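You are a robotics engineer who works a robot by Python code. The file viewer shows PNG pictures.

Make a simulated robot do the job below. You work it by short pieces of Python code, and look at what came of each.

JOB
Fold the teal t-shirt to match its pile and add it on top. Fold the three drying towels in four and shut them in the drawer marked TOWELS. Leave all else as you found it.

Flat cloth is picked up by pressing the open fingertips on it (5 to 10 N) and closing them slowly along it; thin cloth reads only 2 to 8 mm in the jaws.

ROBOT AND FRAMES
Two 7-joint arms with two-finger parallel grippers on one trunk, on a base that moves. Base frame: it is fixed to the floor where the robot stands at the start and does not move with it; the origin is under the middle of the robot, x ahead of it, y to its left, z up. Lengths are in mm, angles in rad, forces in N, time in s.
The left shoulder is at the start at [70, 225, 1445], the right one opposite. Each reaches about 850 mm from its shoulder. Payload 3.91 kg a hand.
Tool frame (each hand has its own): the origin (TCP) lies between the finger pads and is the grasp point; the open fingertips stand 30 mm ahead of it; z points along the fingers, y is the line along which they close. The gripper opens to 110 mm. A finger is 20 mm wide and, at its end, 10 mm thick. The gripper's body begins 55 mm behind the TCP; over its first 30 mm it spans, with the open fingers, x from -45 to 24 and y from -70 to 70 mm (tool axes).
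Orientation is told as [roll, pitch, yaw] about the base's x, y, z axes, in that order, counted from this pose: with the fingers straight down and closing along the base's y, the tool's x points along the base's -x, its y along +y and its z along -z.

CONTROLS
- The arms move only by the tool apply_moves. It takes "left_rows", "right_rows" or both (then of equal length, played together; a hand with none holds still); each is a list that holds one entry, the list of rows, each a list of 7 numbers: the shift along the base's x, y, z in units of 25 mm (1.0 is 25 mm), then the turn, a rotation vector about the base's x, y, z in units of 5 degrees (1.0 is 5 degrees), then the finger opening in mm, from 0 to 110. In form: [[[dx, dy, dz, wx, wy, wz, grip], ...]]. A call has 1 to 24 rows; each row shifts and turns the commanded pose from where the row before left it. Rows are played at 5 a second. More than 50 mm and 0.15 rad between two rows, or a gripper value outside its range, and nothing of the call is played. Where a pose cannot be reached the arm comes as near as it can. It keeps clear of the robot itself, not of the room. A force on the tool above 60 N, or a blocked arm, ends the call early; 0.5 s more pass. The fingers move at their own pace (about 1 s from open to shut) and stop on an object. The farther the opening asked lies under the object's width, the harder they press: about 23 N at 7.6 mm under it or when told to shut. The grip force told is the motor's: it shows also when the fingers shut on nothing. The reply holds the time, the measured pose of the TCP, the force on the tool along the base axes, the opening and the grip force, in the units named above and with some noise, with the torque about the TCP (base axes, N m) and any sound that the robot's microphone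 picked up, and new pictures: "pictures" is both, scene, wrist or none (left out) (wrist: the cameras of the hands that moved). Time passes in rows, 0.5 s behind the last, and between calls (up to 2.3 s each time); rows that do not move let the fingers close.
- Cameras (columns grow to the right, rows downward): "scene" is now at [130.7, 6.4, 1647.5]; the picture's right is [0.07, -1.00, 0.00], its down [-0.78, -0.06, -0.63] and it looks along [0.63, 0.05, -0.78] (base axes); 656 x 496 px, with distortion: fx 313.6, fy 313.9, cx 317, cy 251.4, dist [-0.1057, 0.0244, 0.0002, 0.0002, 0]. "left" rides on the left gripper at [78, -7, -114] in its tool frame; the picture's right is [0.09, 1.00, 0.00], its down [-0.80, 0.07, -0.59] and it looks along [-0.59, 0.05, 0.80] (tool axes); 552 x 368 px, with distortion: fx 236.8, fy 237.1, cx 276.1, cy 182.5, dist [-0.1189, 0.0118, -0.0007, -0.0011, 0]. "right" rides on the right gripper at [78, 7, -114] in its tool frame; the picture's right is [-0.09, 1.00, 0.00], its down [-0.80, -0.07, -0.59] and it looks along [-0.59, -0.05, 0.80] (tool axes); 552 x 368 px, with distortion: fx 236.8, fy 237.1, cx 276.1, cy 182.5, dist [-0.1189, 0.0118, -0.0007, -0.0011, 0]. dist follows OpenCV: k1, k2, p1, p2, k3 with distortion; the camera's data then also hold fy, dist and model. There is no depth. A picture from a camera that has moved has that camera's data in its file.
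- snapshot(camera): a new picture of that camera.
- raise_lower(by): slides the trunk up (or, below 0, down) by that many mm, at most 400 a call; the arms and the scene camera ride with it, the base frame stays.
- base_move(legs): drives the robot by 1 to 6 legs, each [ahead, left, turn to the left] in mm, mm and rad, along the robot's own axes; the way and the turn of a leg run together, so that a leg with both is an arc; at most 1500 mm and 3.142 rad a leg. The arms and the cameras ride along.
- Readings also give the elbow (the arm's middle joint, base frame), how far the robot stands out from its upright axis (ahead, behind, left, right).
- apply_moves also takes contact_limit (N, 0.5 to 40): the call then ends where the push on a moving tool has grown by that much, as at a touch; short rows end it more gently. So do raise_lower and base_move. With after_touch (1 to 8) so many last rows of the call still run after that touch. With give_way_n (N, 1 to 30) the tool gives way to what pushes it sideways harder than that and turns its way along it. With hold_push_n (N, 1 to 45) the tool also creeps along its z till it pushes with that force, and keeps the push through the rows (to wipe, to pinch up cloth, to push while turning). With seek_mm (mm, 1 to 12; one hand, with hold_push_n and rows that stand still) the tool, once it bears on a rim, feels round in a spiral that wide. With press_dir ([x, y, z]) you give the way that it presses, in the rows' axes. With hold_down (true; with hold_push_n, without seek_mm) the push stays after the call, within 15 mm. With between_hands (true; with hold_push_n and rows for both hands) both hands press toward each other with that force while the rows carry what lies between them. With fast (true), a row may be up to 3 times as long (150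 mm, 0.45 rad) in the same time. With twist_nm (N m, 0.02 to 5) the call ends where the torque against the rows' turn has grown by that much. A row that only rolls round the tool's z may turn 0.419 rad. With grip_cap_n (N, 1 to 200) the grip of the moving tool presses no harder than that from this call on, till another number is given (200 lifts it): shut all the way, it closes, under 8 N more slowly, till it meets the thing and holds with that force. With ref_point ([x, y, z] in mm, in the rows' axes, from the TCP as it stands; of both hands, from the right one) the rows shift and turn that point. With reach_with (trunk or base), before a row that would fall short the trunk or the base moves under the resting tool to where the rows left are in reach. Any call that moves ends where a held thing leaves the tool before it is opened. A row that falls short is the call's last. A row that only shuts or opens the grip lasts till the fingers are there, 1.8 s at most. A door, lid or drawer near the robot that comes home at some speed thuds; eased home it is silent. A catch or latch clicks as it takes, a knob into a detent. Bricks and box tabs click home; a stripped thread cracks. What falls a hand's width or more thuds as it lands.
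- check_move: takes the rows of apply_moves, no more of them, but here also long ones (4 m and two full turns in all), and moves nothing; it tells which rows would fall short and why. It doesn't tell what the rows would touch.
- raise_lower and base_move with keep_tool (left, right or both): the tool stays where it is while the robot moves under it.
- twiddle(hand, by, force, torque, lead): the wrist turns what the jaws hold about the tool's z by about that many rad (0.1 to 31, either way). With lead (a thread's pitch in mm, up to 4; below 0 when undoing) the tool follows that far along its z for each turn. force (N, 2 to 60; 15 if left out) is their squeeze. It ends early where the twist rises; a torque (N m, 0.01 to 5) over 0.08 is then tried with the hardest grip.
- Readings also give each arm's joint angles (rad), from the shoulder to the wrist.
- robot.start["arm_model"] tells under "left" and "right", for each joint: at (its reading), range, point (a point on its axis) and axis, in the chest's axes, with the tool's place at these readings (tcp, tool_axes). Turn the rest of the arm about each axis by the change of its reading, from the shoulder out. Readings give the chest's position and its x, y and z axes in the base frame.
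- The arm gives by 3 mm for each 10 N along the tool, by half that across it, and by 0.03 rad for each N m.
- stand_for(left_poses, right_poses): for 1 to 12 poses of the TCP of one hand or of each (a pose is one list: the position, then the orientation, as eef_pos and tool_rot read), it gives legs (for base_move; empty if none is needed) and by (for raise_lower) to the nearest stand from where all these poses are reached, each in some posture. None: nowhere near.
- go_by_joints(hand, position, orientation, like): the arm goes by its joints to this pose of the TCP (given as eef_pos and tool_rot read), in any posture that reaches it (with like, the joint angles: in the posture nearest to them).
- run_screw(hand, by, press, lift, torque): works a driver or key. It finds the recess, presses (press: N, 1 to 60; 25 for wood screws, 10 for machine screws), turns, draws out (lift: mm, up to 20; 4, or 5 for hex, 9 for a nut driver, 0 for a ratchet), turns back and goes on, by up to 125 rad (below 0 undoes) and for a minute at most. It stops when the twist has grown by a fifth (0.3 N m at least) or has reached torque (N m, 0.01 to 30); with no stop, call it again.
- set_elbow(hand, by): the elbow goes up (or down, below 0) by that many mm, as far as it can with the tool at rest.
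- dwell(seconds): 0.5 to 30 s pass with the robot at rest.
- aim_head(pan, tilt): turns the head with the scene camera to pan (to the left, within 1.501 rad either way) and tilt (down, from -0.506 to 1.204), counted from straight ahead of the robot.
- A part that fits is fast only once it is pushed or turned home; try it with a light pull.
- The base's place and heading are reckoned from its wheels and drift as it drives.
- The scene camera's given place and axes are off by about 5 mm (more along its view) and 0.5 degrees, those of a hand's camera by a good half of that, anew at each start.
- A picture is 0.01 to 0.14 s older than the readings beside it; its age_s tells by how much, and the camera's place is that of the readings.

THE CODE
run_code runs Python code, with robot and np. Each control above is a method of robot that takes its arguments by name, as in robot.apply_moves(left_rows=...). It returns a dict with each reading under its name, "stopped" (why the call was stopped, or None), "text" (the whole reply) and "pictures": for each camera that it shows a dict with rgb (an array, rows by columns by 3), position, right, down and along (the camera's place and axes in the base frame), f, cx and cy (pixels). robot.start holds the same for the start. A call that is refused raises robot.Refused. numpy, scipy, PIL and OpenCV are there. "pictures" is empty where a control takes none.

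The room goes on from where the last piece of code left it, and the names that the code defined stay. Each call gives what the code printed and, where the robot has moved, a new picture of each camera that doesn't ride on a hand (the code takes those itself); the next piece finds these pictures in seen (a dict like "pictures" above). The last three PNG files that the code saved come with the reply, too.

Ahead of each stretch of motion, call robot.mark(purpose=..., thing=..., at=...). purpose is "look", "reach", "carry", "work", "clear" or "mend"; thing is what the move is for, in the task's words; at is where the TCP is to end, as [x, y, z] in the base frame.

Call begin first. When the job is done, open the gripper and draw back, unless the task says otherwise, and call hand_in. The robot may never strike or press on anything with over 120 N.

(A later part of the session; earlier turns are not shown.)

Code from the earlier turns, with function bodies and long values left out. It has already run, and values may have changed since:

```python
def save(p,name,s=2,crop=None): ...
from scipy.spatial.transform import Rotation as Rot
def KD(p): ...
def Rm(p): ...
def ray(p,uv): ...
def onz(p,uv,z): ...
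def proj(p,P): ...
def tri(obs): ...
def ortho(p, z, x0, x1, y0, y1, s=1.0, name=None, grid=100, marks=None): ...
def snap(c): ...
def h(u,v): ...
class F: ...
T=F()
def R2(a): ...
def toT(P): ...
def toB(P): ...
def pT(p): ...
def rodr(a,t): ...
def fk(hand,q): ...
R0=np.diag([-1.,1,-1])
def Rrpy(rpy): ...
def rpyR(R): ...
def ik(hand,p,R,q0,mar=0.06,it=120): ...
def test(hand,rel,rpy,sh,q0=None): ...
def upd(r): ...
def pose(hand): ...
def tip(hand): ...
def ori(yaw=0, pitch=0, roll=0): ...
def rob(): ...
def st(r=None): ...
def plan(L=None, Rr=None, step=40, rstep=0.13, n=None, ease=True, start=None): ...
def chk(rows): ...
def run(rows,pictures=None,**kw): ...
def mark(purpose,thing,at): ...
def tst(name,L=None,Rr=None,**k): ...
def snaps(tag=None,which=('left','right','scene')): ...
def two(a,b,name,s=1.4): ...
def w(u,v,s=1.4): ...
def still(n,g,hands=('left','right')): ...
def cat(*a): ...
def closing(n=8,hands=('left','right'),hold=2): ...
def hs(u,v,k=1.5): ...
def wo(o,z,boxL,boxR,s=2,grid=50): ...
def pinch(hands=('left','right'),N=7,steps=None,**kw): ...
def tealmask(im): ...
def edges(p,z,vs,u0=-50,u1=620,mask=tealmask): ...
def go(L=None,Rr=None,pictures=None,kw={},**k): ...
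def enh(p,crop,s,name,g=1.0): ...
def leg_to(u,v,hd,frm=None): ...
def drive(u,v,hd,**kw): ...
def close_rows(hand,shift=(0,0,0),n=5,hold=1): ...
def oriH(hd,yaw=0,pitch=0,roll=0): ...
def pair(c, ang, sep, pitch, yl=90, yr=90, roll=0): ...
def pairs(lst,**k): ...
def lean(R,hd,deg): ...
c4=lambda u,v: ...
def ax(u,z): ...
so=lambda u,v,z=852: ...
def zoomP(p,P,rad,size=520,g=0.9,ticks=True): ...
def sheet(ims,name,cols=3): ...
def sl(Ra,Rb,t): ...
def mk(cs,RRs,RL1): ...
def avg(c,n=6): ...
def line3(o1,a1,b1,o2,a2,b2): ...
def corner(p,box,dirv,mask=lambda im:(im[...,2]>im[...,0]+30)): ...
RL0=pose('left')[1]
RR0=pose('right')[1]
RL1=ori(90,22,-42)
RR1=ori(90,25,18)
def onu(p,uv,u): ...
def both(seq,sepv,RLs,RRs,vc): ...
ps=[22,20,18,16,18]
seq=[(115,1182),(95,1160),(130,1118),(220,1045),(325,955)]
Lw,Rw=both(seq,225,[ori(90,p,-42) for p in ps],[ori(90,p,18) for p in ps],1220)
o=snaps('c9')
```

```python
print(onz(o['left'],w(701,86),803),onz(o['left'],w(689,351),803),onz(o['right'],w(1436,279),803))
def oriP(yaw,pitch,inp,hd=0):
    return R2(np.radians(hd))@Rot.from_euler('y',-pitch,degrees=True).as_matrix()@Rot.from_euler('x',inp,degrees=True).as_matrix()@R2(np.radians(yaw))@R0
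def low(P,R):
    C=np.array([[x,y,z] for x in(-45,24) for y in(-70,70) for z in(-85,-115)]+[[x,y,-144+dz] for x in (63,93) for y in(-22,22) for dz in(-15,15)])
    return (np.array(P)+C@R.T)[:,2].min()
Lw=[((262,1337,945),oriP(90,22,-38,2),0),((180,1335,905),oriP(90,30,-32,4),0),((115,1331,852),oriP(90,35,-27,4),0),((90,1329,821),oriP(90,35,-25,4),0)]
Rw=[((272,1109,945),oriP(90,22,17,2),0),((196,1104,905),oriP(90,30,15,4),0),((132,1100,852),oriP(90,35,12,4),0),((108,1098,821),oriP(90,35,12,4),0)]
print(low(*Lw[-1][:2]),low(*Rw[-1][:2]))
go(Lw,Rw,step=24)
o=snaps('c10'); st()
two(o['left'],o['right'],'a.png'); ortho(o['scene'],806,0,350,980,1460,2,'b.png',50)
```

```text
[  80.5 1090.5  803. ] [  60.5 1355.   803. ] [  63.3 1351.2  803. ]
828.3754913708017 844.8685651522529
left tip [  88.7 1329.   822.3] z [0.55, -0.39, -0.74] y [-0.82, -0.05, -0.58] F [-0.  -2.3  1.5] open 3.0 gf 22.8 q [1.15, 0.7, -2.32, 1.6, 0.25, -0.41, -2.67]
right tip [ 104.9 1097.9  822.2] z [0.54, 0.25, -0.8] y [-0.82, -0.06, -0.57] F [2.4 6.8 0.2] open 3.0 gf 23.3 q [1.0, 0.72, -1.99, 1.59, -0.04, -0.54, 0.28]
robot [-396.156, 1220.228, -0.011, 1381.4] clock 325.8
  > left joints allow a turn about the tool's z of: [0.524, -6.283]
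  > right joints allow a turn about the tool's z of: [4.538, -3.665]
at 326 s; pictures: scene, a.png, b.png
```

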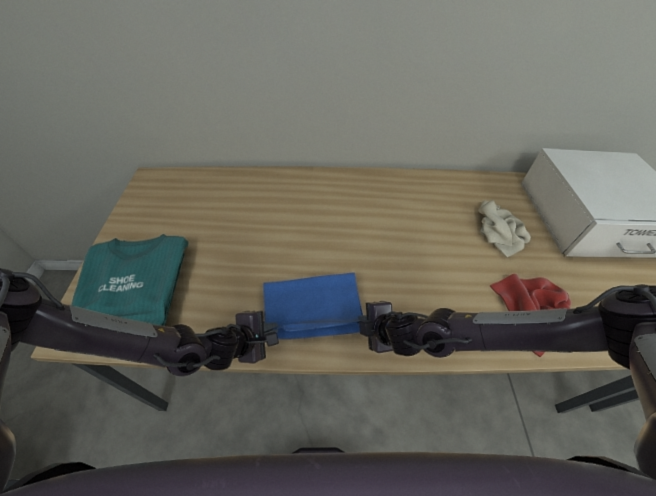

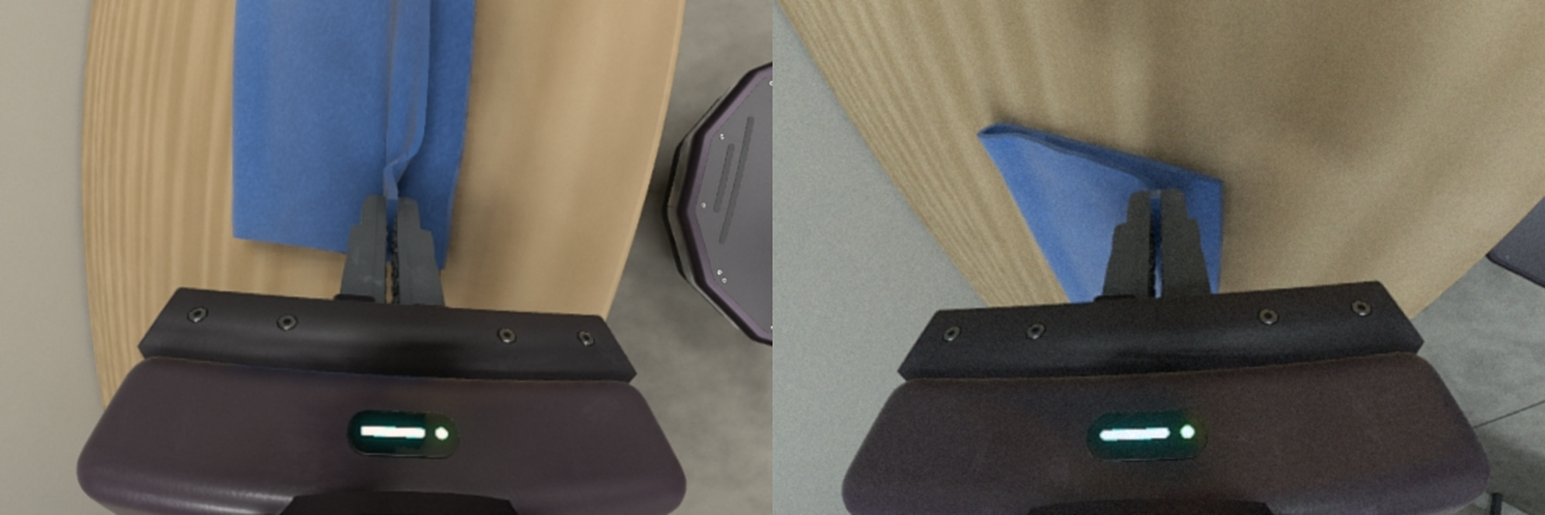

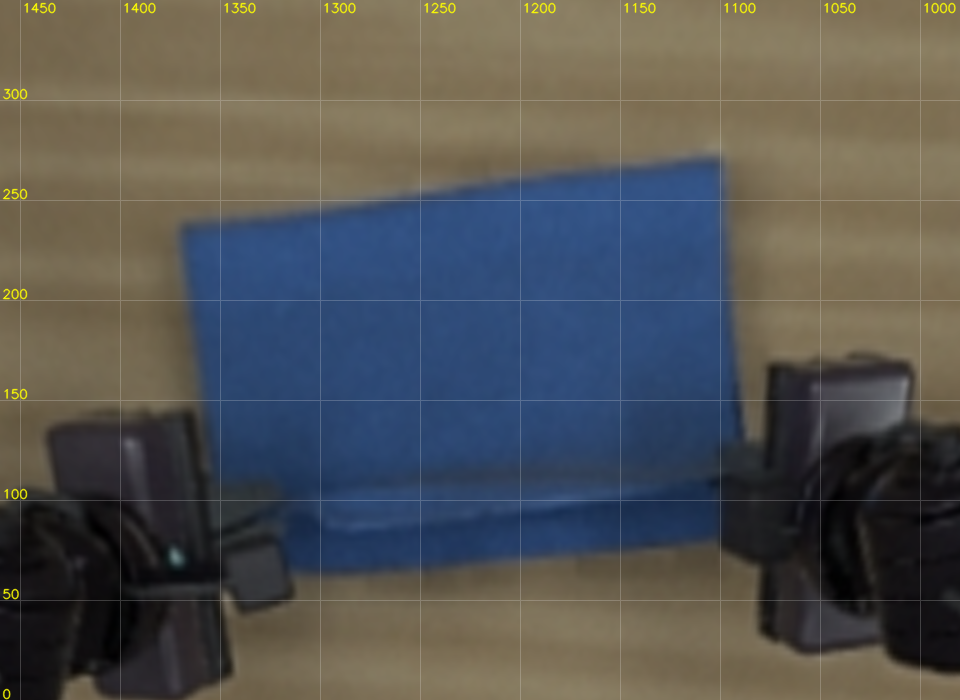

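```python
RL=pose('left')[1]; RR=pose('right')[1]
Lw=[((86,1329,819),RL,14),((84,1329,819),RL,30),((55,1328,822),RL,32),((40,1370,880),oriP(80,30,-25,4),36),((90,1490,960),oriP(50,22,-15,4),40),((130,1560,1000),oriP(15,18,-10,4),44)]
Rw=[((102,1097,819),RR,14),((100,1097,819),RR,30),((72,1095,822),RR,32),((60,1110,880),oriP(75,28,8,4),36),((100,1210,905),oriP(40,18,3,5),40),((140,1325,885),oriP(0,10,0,5),42)]
rows=tst('',Lw,Rw,step=40)
G=np.array([150,1342,803.])
tst('g',Rr=Rw+[(G,oriP(0,10,-6,5),42),((140,1220,920),oriP(0,10,-15,5),42),((170,1125,820),oriP(0,10,-35,5),42)])
```

```text
16 left hand would fall short: row 8, 9, 10, 11, 12, 13, 14, 15, 16 (row 8: joint 3, 7 at its end (1 is at the shoulder); short by 10.0 mm and 0.035 rad; another posture of the arm reaches the last pose; with reach_with the robot looks for a place from which the rows are in reach)
g 28 right hand would fall short: row 9, 10, 11 (row 9: the arm would meet the robot's body; short by 51.0 mm and 0.052 rad; another posture of the arm reaches the last pose; with reach_with the robot looks for a place from which the rows are in reach)
at 326 s; pictures: scene
```

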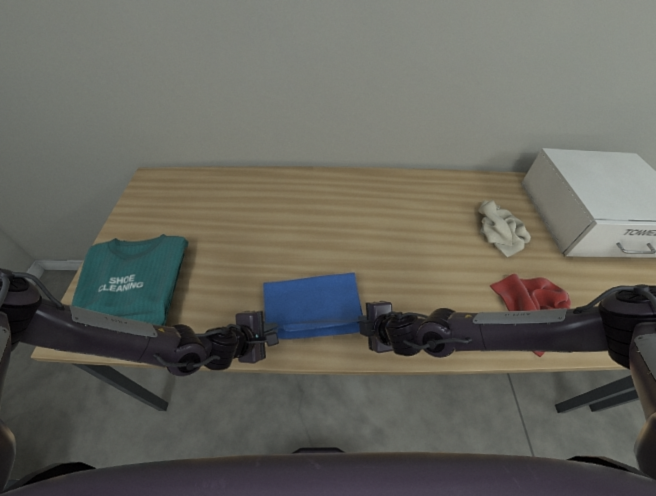

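```python
Lw=[((86,1329,819),RL,14),((84,1329,819),RL,30),((55,1328,822),RL,32),((45,1375,875),oriP(100,30,-25,4),36),((100,1490,950),oriP(140,22,-15,4),40),((150,1540,985),oriP(185,18,-10,4),44)]
for yw,pt in [((75,40,0),(28,22,14)),((88,60,0),(30,25,14)),((60,20,0),(30,25,18)),((110,150,180),(28,18,10))]:
    Rw=[((102,1097,819),RR,14),((100,1097,819),RR,30),((72,1095,822),RR,32),((70,1110,875),oriP(yw[0],pt[0],10,4),36),((115,1210,900),oriP(yw[1],pt[1],8,5),40),((140,1325,880),oriP(yw[2],pt[2],2,5),42)]
    rows=tst(str(yw),Lw,Rw,step=40)
```

```text
(75, 40, 0) 18 every row is in reach
(88, 60, 0) 19 every row is in reach
(60, 20, 0) 19 every row is in reach
(110, 150, 180) 18 every row is in reach
at 326 s; pictures: scene
```

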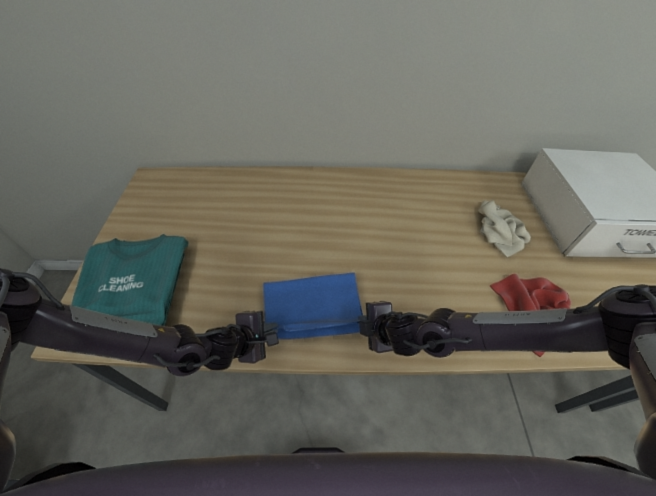

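```python
Rw=[((102,1097,819),RR,14),((100,1097,819),RR,30),((72,1095,822),RR,32),((70,1110,875),oriP(75,28,10,4),36),((115,1210,900),oriP(40,20,6,5),40),((140,1330,875),oriP(0,10,0,5),42)]
ex=[(G,oriP(0,6,-6,5),42),((150,1220,920),oriP(0,8,-15,5),42),((170,1125,820),oriP(0,8,-35,5),42)]
tst('all',Lw+[Lw[-1]]*3,Rw+ex,step=40)
mark('clear','half-folded blue towel',(140,1330,875))
rel={'left_rows':[[-0.05,0,-0.1,0,0,0,30.]],'right_rows':[[-0.05,0,-0.1,0,0,0,30.]]}
r=run({k:v+[[0,0,0,0,0,0,30.]] for k,v in rel.items()})
go(Lw[2:],Rw[2:],step=36)
o=snaps('c11'); st()
two(o['left'],o['right'],'a.png'); ortho(o['scene'],806,0,350,980,1460,2,'b.png',50); ortho(o['right'],806,0,350,1150,1460,2,'c.png',50)
```

```text
all 30 right hand would fall short: row 10, 11, 12 (row 10: the arm would meet the robot's body; short by 51.0 mm and 0.087 rad; another posture of the arm reaches the last pose; with reach_with the robot looks for a place from which the rows are in reach)
left tip [ 149.5 1539.8  983.1] z [0.32, -0.16, -0.94] y [0.09, -0.98, 0.2] F [-0.8  0.  -1.7] open 42.2 gf 0.0 q [1.5, 1.17, -1.88, 1.68, -0.84, -0.08, -0.96]
right tip [ 139.8 1329.6  875. ] z [0.17, 0.01, -0.99] y [-0.08, 1.0, -0.0] F [-0.3  1.3 -1.5] open 42.2 gf 0.0 q [0.96, -0.27, -1.19, 0.58, -1.04, -0.82, 1.92]
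robot [-396.156, 1220.228, -0.011, 1381.8] clock 332.0
  > left joints allow a turn about the tool's z of: [2.269, -4.014]
  > right joints allow a turn about the tool's z of: [1.396, -1.396]
at 332 s; pictures: scene, a.png, b.png, c.png
```

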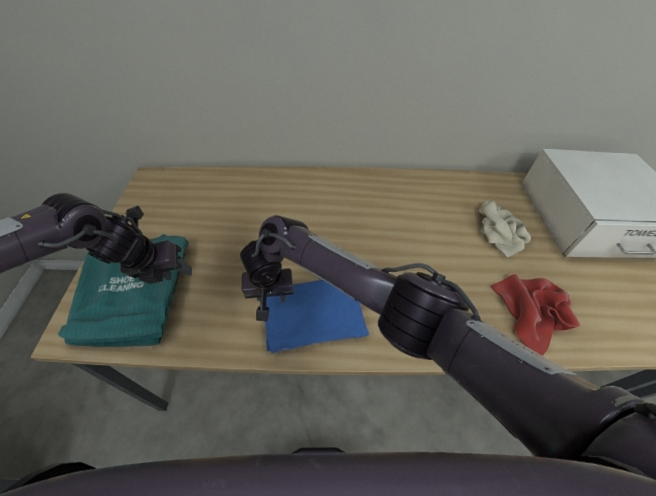

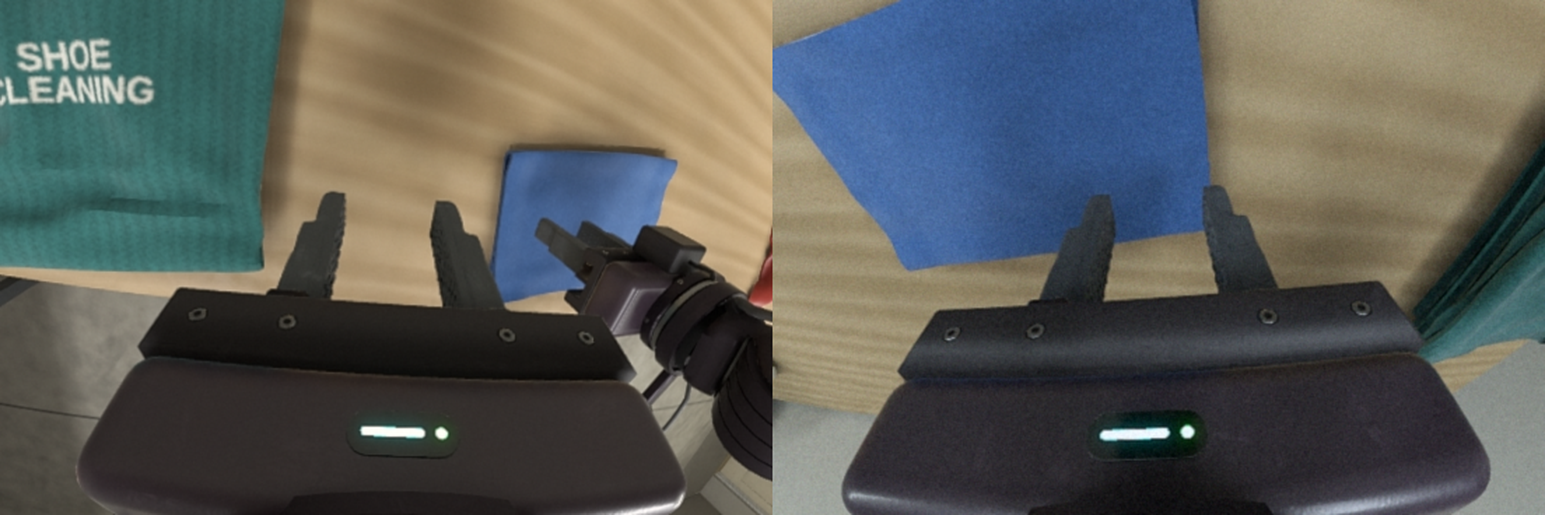

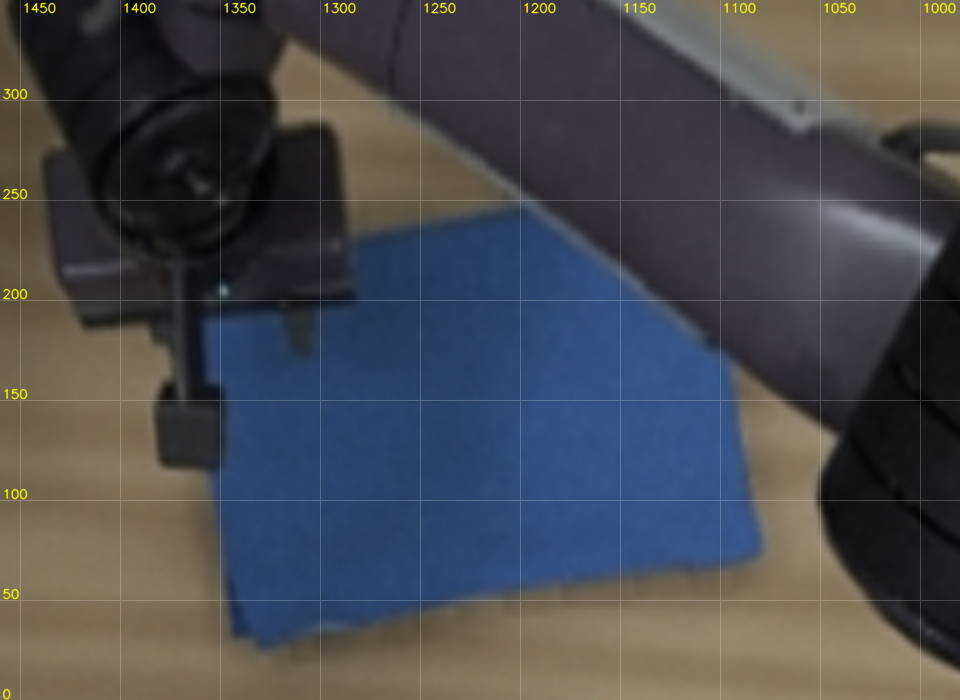

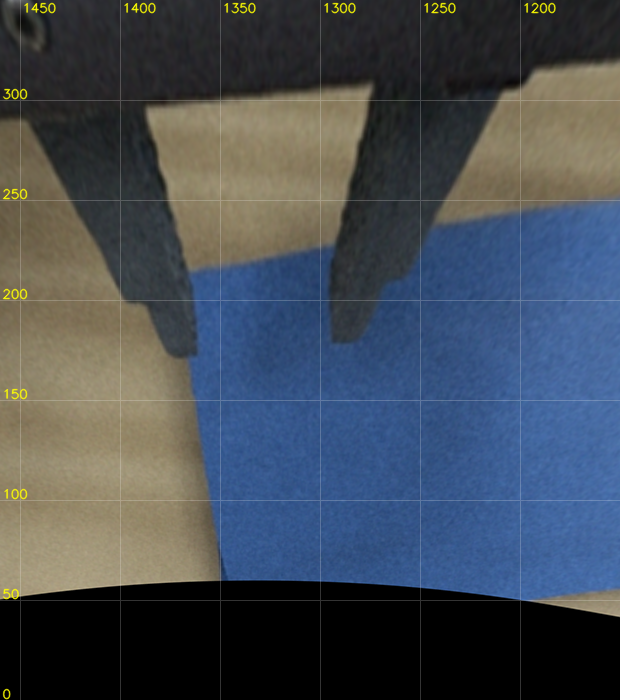

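```python
hd=9.5; n=np.array([-np.sin(np.radians(hd)),np.cos(np.radians(hd)),0])
E=np.array([121,1357,0.]); G=E-15*n; Rg=oriP(0,3,-6,hd)
mark('reach','left edge of the blue towel',(G[0],G[1],803))
go(Rr=[((G[0],G[1],835),Rg,42),((G[0],G[1],811),Rg,42)],step=30)
r=run(still(4,None,('right',)),hold_push_n=6,press_dir=[0,0,-1])
o=snaps('c12',('left','right')); st()
two(o['left'],o['right'],'a.png')
```

```text
Traceback (most recent call last):
  File "code130", line 4, in <module>
    go(Rr=[((G[0],G[1],835),Rg,42),((G[0],G[1],811),Rg,42)],step=30)
    ~~^^^^^^^^^^^^^^^^^^^^^^^^^^^^^^^^^^^^^^^^^^^^^^^^^^^^^^^^^^^^^^
  File "code36", line 4, in go
    if 'every row is in reach' not in t: raise RuntimeError('not run: '+t)
                                         ^^^^^^^^^^^^^^^^^^^^^^^^^^^^^^^^^
RuntimeError: not run: right hand would fall short: row 1, 2, 3, 4 (row 1: the arm would meet the robot's body; short by 7.0 mm and 0.017 rad; no clear posture reaches the last pose from here; it does with the base 71.0 mm ahead and 71.0 to the left; it does with the tool turned by [0.471, -0.227, 0.052] rad about the base axes; with reach_with the robot looks for a place from which the rows are in reach)
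at 332 s; pictures: scene
```

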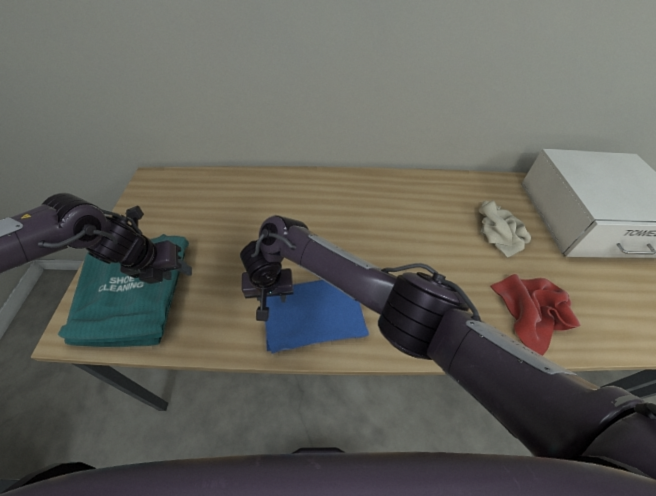

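```python
def P6(P,R):
    Rb=R2(T.th)@R; M=Rb@R0.T
    e=Rot.from_matrix(M).as_euler('xyz')
    assert np.allclose(Rrpy(e),Rb,atol=1e-6)
    return list(map(float,toB(np.array(P,float)-30*R[:,2])))+list(map(float,e))
def sf(L=None,Rr=None):
    kw={}
    if L: kw['left_poses']=[P6(*a[:2]) for a in L]
    if Rr: kw['right_poses']=[P6(*a[:2]) for a in Rr]
    r=robot.stand_for(**kw); return r['text']
print(sf(Rr=[((G[0],G[1],800),Rg),((165,1125,820),oriP(0,8,-35,hd))]))
print(sf(L=[((145,1215,800),oriP(0,3,-8,hd))],Rr=[((G[0],G[1],800),Rg),((165,1125,820),oriP(0,8,-35,hd))]))
print(sf(L=[((145,1215,800),oriP(180,3,-8,hd))]))
```

```text
legs: [[75.0, 75.0, 0.0]]
by: -100.0
legs: [[0.0, 75.0, 0.0]]
by: -300.0
legs: [[150.0, 0.0, 0.0]]
by: 0.0
at 332 s; pictures: scene
```

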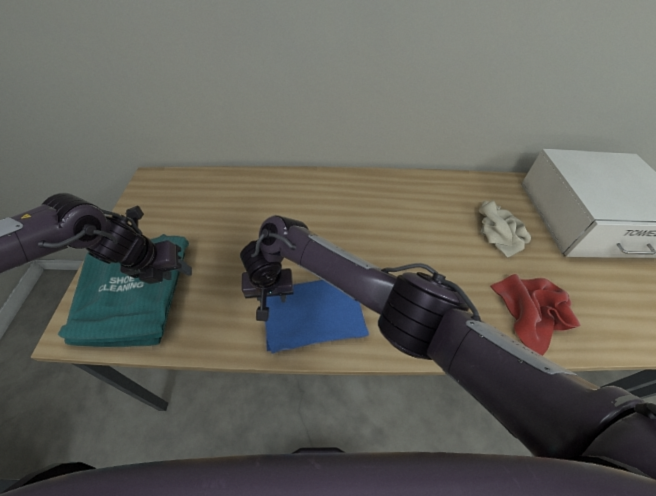

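```python
mark('reach','left edge of the blue towel',(G[0],G[1],803))
drive(-350,1345,0.0,keep_tool='both')
rows=tst('',Rr=[((G[0],G[1],835),Rg,42),((G[0],G[1],798),Rg,42),((140,1230,915),oriP(0,6,-15,hd),42),((162,1125,820),oriP(0,8,-35,hd),42)],step=30)
o=snaps('c12')
ortho(o['scene'],806,0,350,980,1460,2,'b.png',50); ortho(o['right'],806,0,350,1150,1460,2,'c.png',50)
```

```text
left tip [ 150.3 1537.2  983. ] z [0.32, -0.16, -0.94] y [0.1, -0.98, 0.2] F [-0.4  1.7 -0.3] open 42.2 gf 0.0 q [1.47, 0.99, -1.86, 1.92, -0.88, -0.32, -0.63]
right tip [ 138.7 1327.3  875.3] z [0.17, 0.01, -0.99] y [-0.09, 1.0, -0.0] F [ 0.8  2.8 -0.7] open 42.2 gf 0.1 q [0.8, 0.23, -1.16, 1.27, -1.28, -0.88, 2.18]
robot [-348.961, 1340.42, -0.0, 1381.4] clock 335.1
 15 every row is in reach
at 335 s; pictures: scene, b.png, c.png
```

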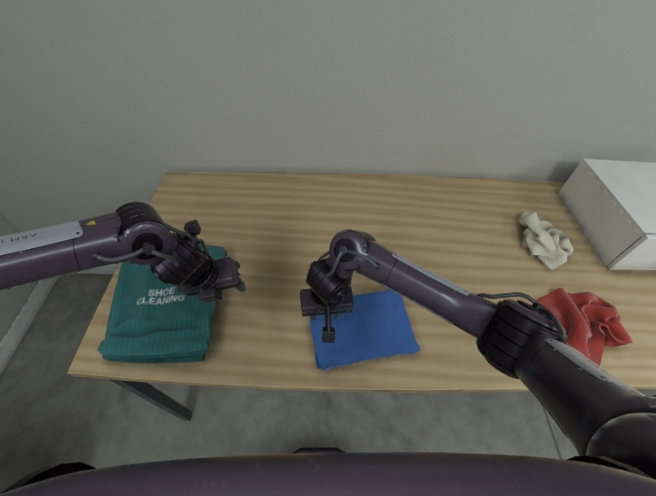

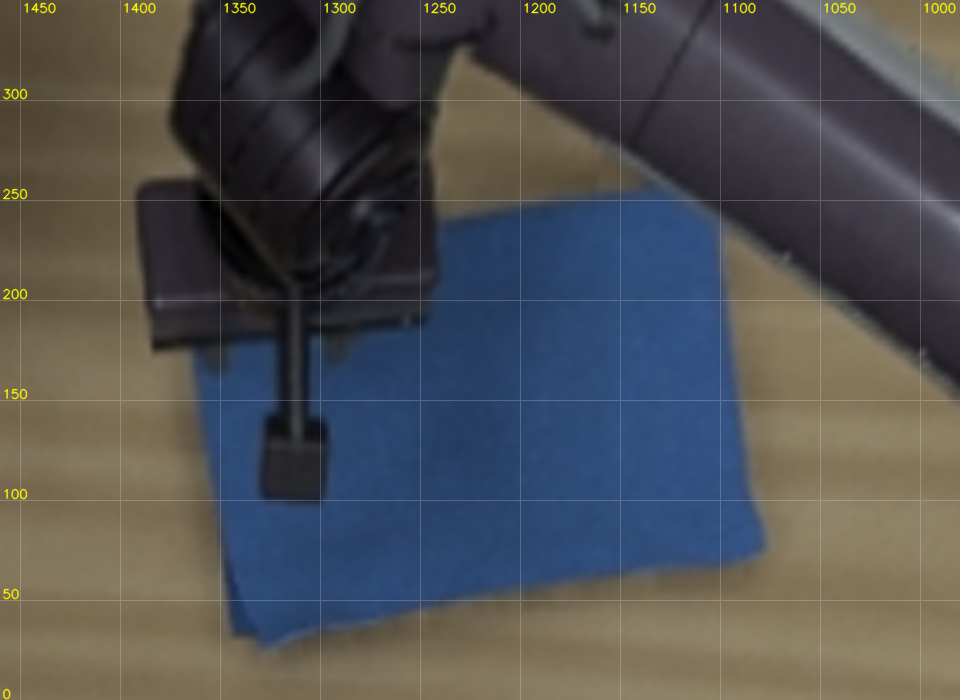

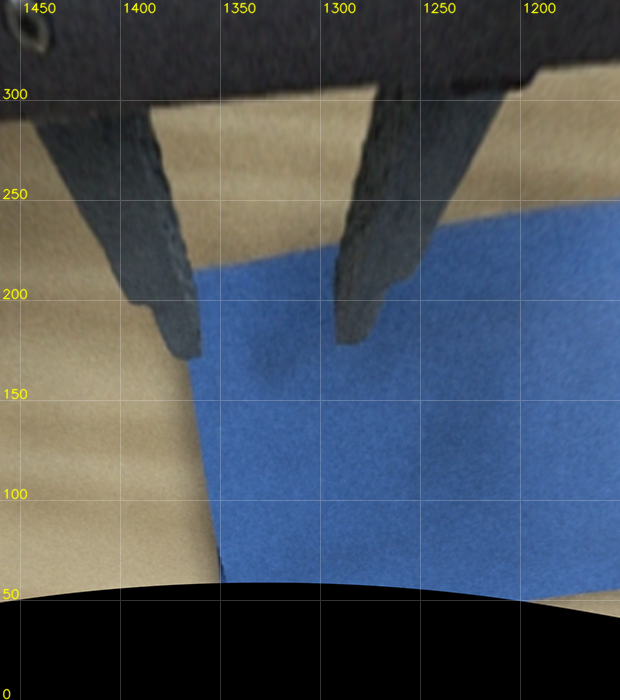

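```python
E=np.array([121,1358,0.]); G=E-15*n
go(Rr=[((G[0],G[1],835),Rg,42),((G[0],G[1],811),Rg,42)],step=30)
r=run(still(4,None,('right',)),hold_push_n=6,press_dir=[0,0,-1])
o=snaps('c13',('left','right')); st()
two(o['left'],o['right'],'a.png')
```

```text
left tip [ 149.4 1536.9  983.6] z [0.32, -0.16, -0.94] y [0.1, -0.98, 0.2] F [-0.3  1.3 -2.1] open 42.2 gf 0.1 q [1.47, 0.99, -1.86, 1.91, -0.88, -0.32, -0.63]
right tip [ 123.9 1344.3  803.5] z [0.08, -0.1, -0.99] y [-0.16, 0.98, -0.11] F [-1.  -0.8  7.1] open 42.2 gf 0.4 q [0.8, 0.02, -1.27, 0.87, -1.14, -0.84, 1.96]
robot [-348.998, 1340.223, -0.0, 1381.6] clock 338.1
  > right joints allow a turn about the tool's z of: [2.618, -5.76]
at 338 s; pictures: scene, a.png
```

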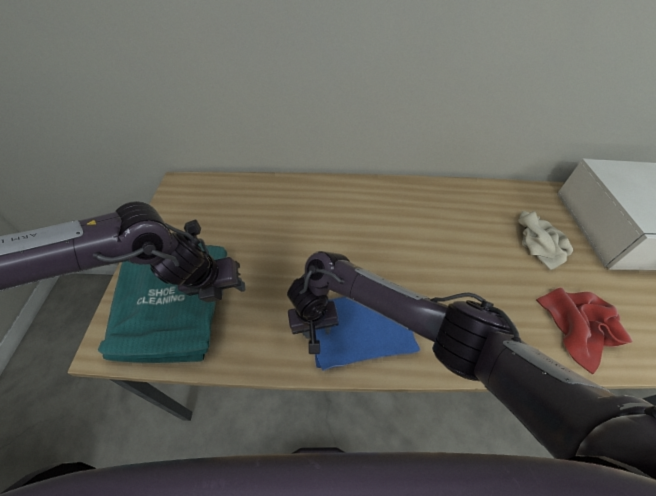

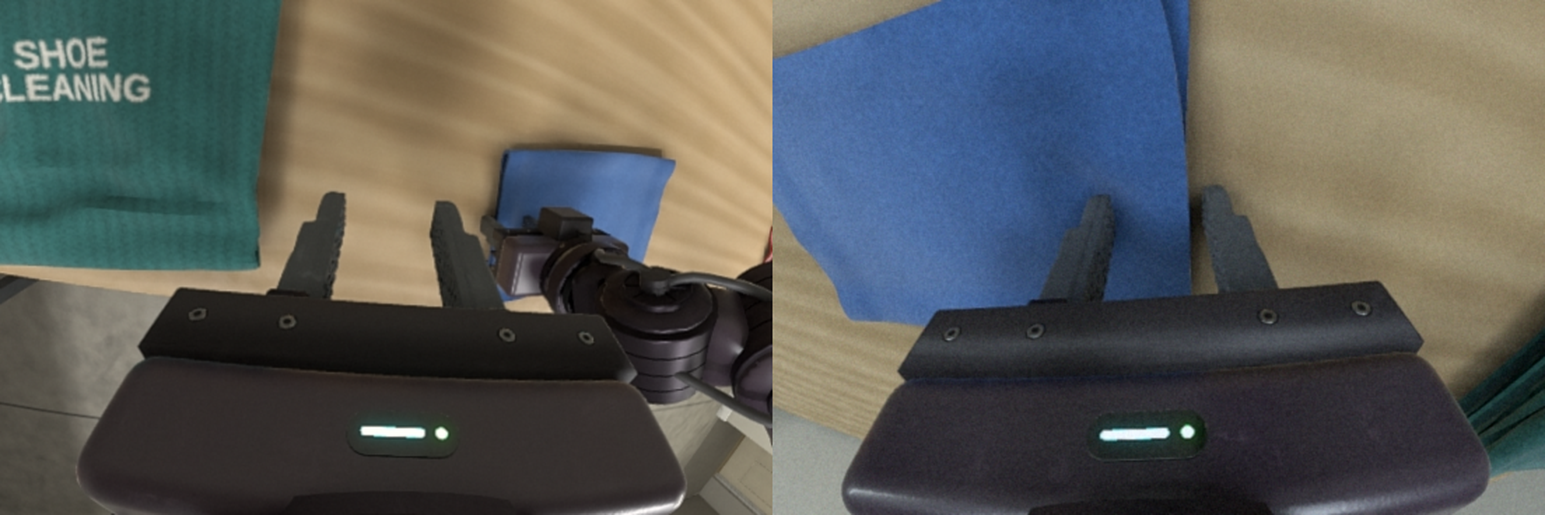

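```python
r=run(close_rows('right',-13*n),hold_push_n=6,press_dir=[0,0,-1])
o=snaps('c14',('left','right')); st()
two(o['left'],o['right'],'a.png'); enh(o['right'],(200,60,360,220),5,'b.png',0.7)
```

```text
left tip [ 149.3 1537.7  983.4] z [0.32, -0.16, -0.94] y [0.1, -0.98, 0.2] F [ 0.1  1.3 -1.8] open 42.2 gf 0.1 q [1.47, 0.99, -1.86, 1.91, -0.89, -0.32, -0.63]
right tip [ 126.2 1335.3  804.8] z [0.07, -0.09, -0.99] y [-0.16, 0.98, -0.1] F [1.  6.6 5.8] open 8.4 gf 10.3 q [0.8, 0.05, -1.26, 0.9, -1.15, -0.83, 1.96]
robot [-348.979, 1340.322, -0.0, 1381.4] clock 340.0
  > right joints allow a turn about the tool's z of: [2.793, -5.76]
at 340 s; pictures: scene, a.png, b.png
```

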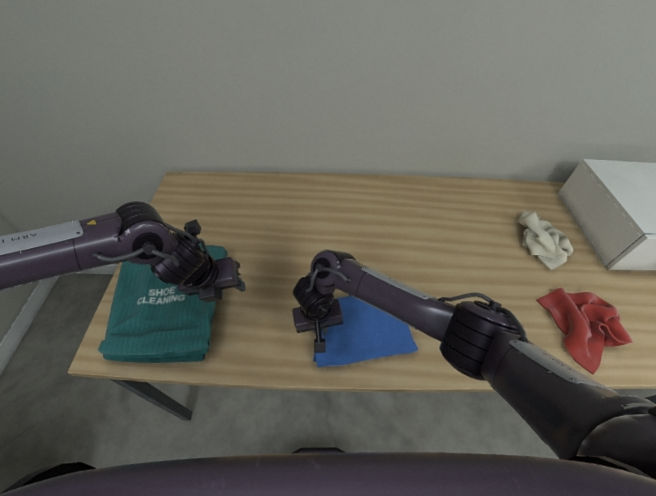

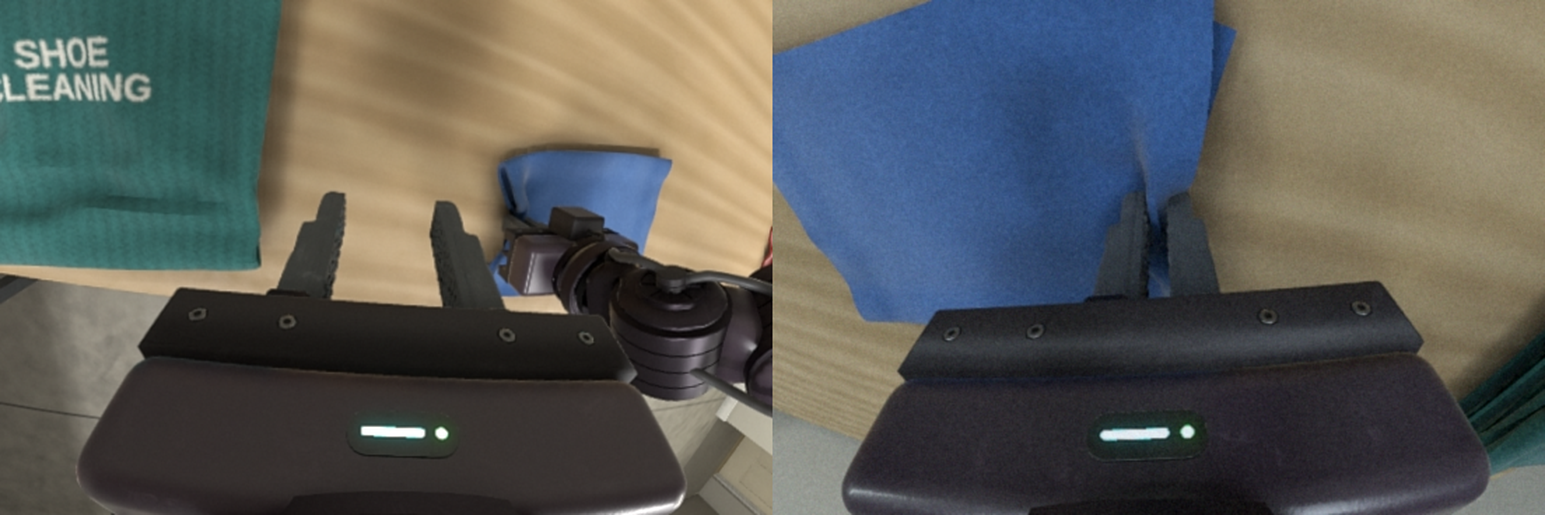

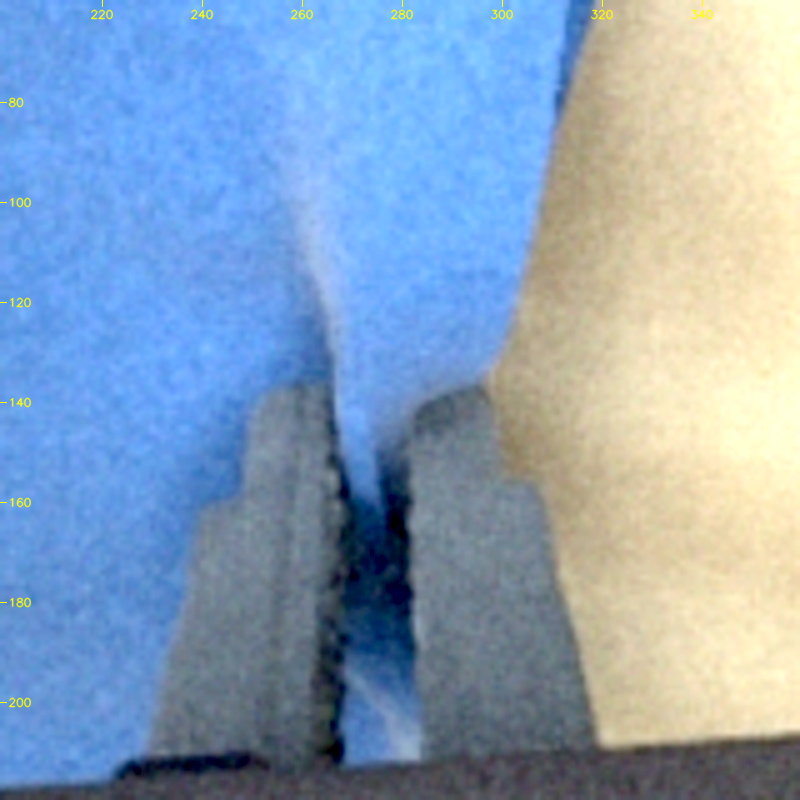

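```python
Cc=np.array([143,1227,0.])
def arc(s,z): return np.array([Cc[0]+n[0]*s,Cc[1]+n[1]*s,z])
mark('work','fold the blue towel in four',arc(-98,820))
go(Rr=[(arc(102,830),oriP(0,3,-6,hd),0),(arc(75,872),oriP(0,4,-8,hd),0)],step=22)
o=snaps('c15'); st()
two(o['left'],o['right'],'a.png'); enh(o['left'],(330,80,500,230),6,'b.png',0.7)
```

```text
left tip [ 149.9 1537.1  983.3] z [0.32, -0.16, -0.94] y [0.1, -0.98, 0.2] F [-0.6  0.2 -1.9] open 42.2 gf 0.1 q [1.47, 1.0, -1.86, 1.92, -0.88, -0.32, -0.63]
right tip [ 130.9 1296.2  868.4] z [0.09, -0.13, -0.99] y [-0.15, 0.98, -0.15] F [ 0.9  1.2 -1.8] open 7.2 gf 7.6 q [0.83, 0.16, -1.15, 1.12, -1.47, -0.92, 2.19]
robot [-348.998, 1340.223, -0.0, 1381.4] clock 341.5
  > right joints allow a turn about the tool's z of: [0.873, -5.934]
at 342 s; pictures: scene, a.png, b.png
```

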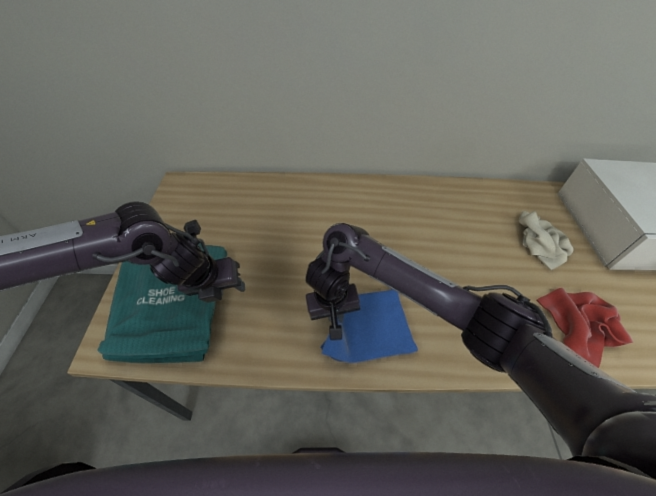

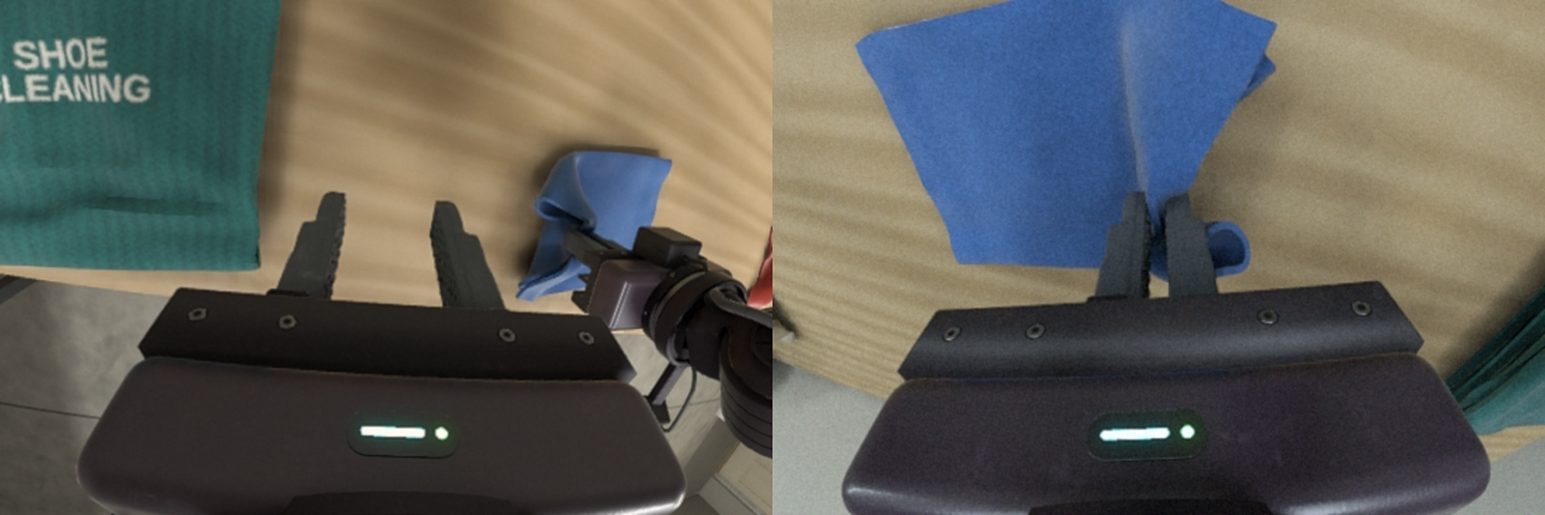

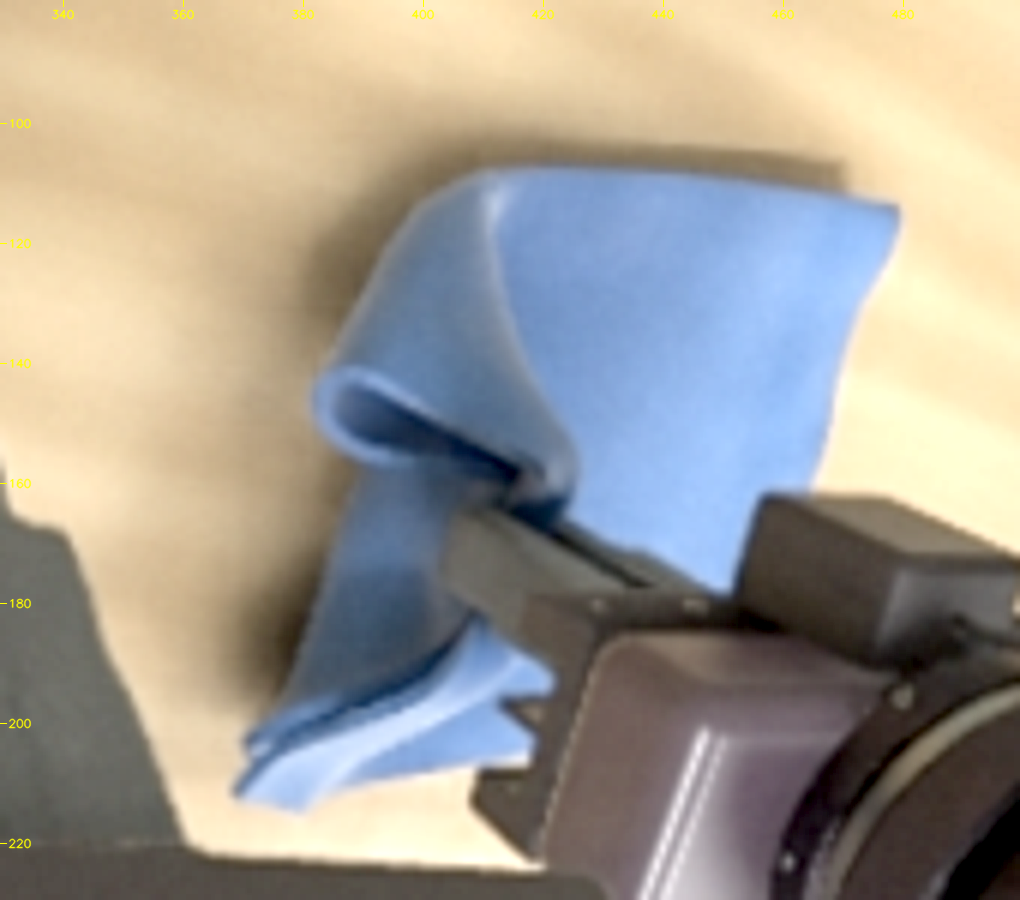

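```python
a=onz(o['right'],w(857,43),806); b_=onz(o['right'],w(959,263),806); print(a,b_,(a+b_)/2,((a+b_)/2-Cc)@n)
Rw=[(arc(30,897),oriP(0,5,5,hd),0),(arc(-30,888),oriP(0,5,22,hd),0),(arc(-75,855),oriP(0,5,38,hd),0),(arc(-96,830),oriP(0,5,42,hd),0)]
print(low(*Rw[-1][:2]))
go(Rr=Rw,step=24)
o=snaps('c16'); st()
two(o['left'],o['right'],'a.png'); ortho(o['scene'],810,0,350,980,1460,2,'b.png',50)
```

```text
[  67.  1083.3  806. ] [ 259.4 1100.2  806. ] [ 163.2 1091.8  806. ] -136.67961929549946
844.1742962867297
left tip [ 150.  1536.1  983.4] z [0.32, -0.16, -0.94] y [0.1, -0.98, 0.2] F [-0.7  0.4 -0.7] open 42.2 gf 0.0 q [1.47, 1.0, -1.86, 1.92, -0.89, -0.32, -0.63]
right tip [ 158.6 1132.9  830.1] z [-0.05, 0.67, -0.74] y [-0.18, 0.72, 0.67] F [1.  0.2 0.7] open 6.8 gf 6.8 q [0.86, 0.54, -1.19, 0.58, -1.2, 0.43, 1.21]
robot [-348.998, 1340.223, -0.0, 1380.5] clock 344.8
  > right joints allow a turn about the tool's z of: [2.269, -5.411]
at 345 s; pictures: scene, a.png, b.png
```

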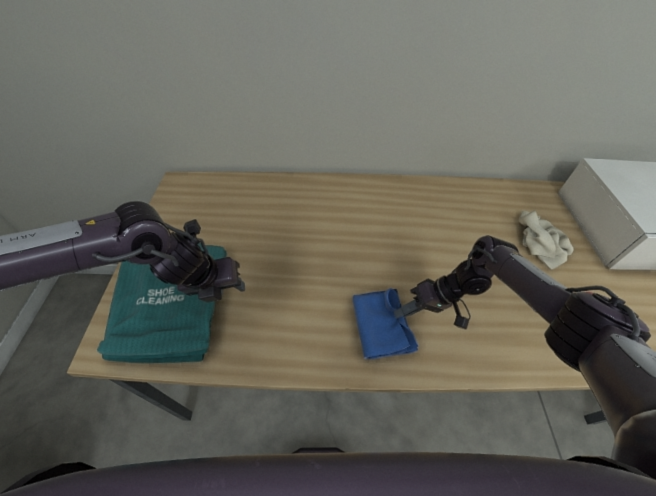

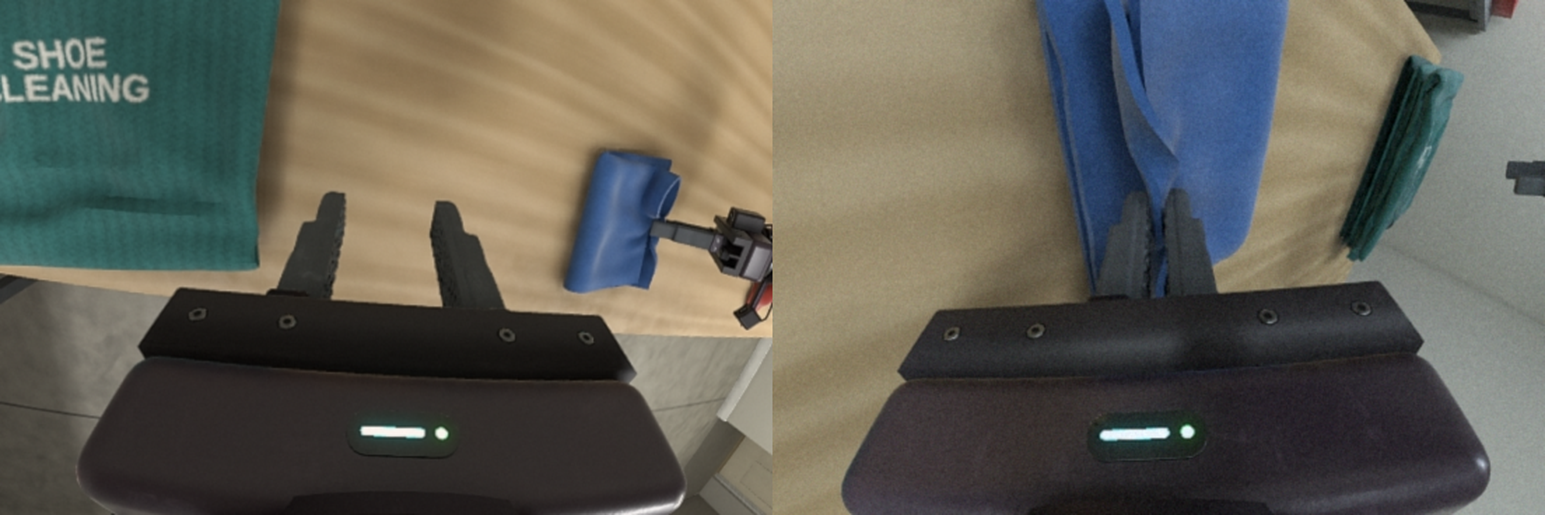

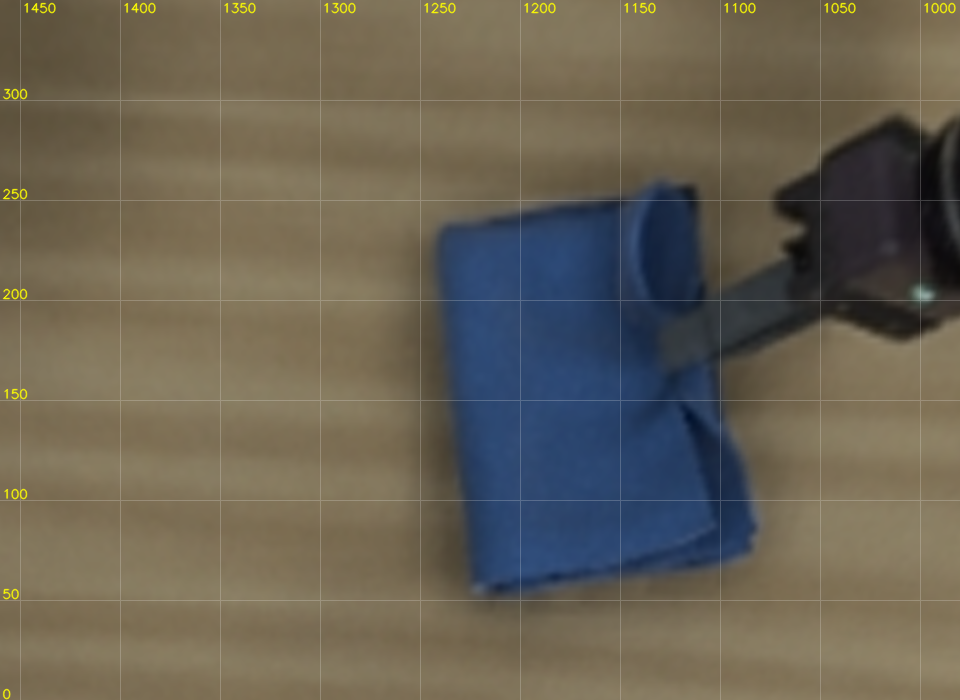

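```python
RR=pose('right')[1]
mark('clear','folded blue towel',arc(-230,960))
r=run({'right_rows':[[0,-0.12,-0.1,0,0,0,26.],[0,0,0,0,0,0,26.]]})
go(Rr=[(arc(-135,832),RR,28),(arc(-175,880),oriP(0,12,32,hd),34),((130,1000,990),oriP(0,30,12,hd),40)],step=34)
o=snaps('c17'); st()
two(o['left'],o['right'],'a.png'); ortho(o['scene'],812,0,350,980,1330,2.5,'b.png',50)
```

```text
left tip [ 149.9 1535.4  983.6] z [0.32, -0.16, -0.94] y [0.1, -0.98, 0.2] F [ 0.   0.2 -0.8] open 42.2 gf 0.1 q [1.47, 0.99, -1.86, 1.91, -0.88, -0.32, -0.63]
right tip [130.5 999.6 989.9] z [0.45, 0.29, -0.85] y [-0.27, 0.95, 0.18] F [ 1.5  2.3 -1.5] open 40.7 gf 0.0 q [0.42, 1.49, -0.86, 1.91, -0.62, -0.06, 1.61]
robot [-348.998, 1340.223, -0.0, 1381.4] clock 349.2
  > right joints allow a turn about the tool's z of: [1.396, -4.538]
at 349 s; pictures: scene, a.png, b.png
```

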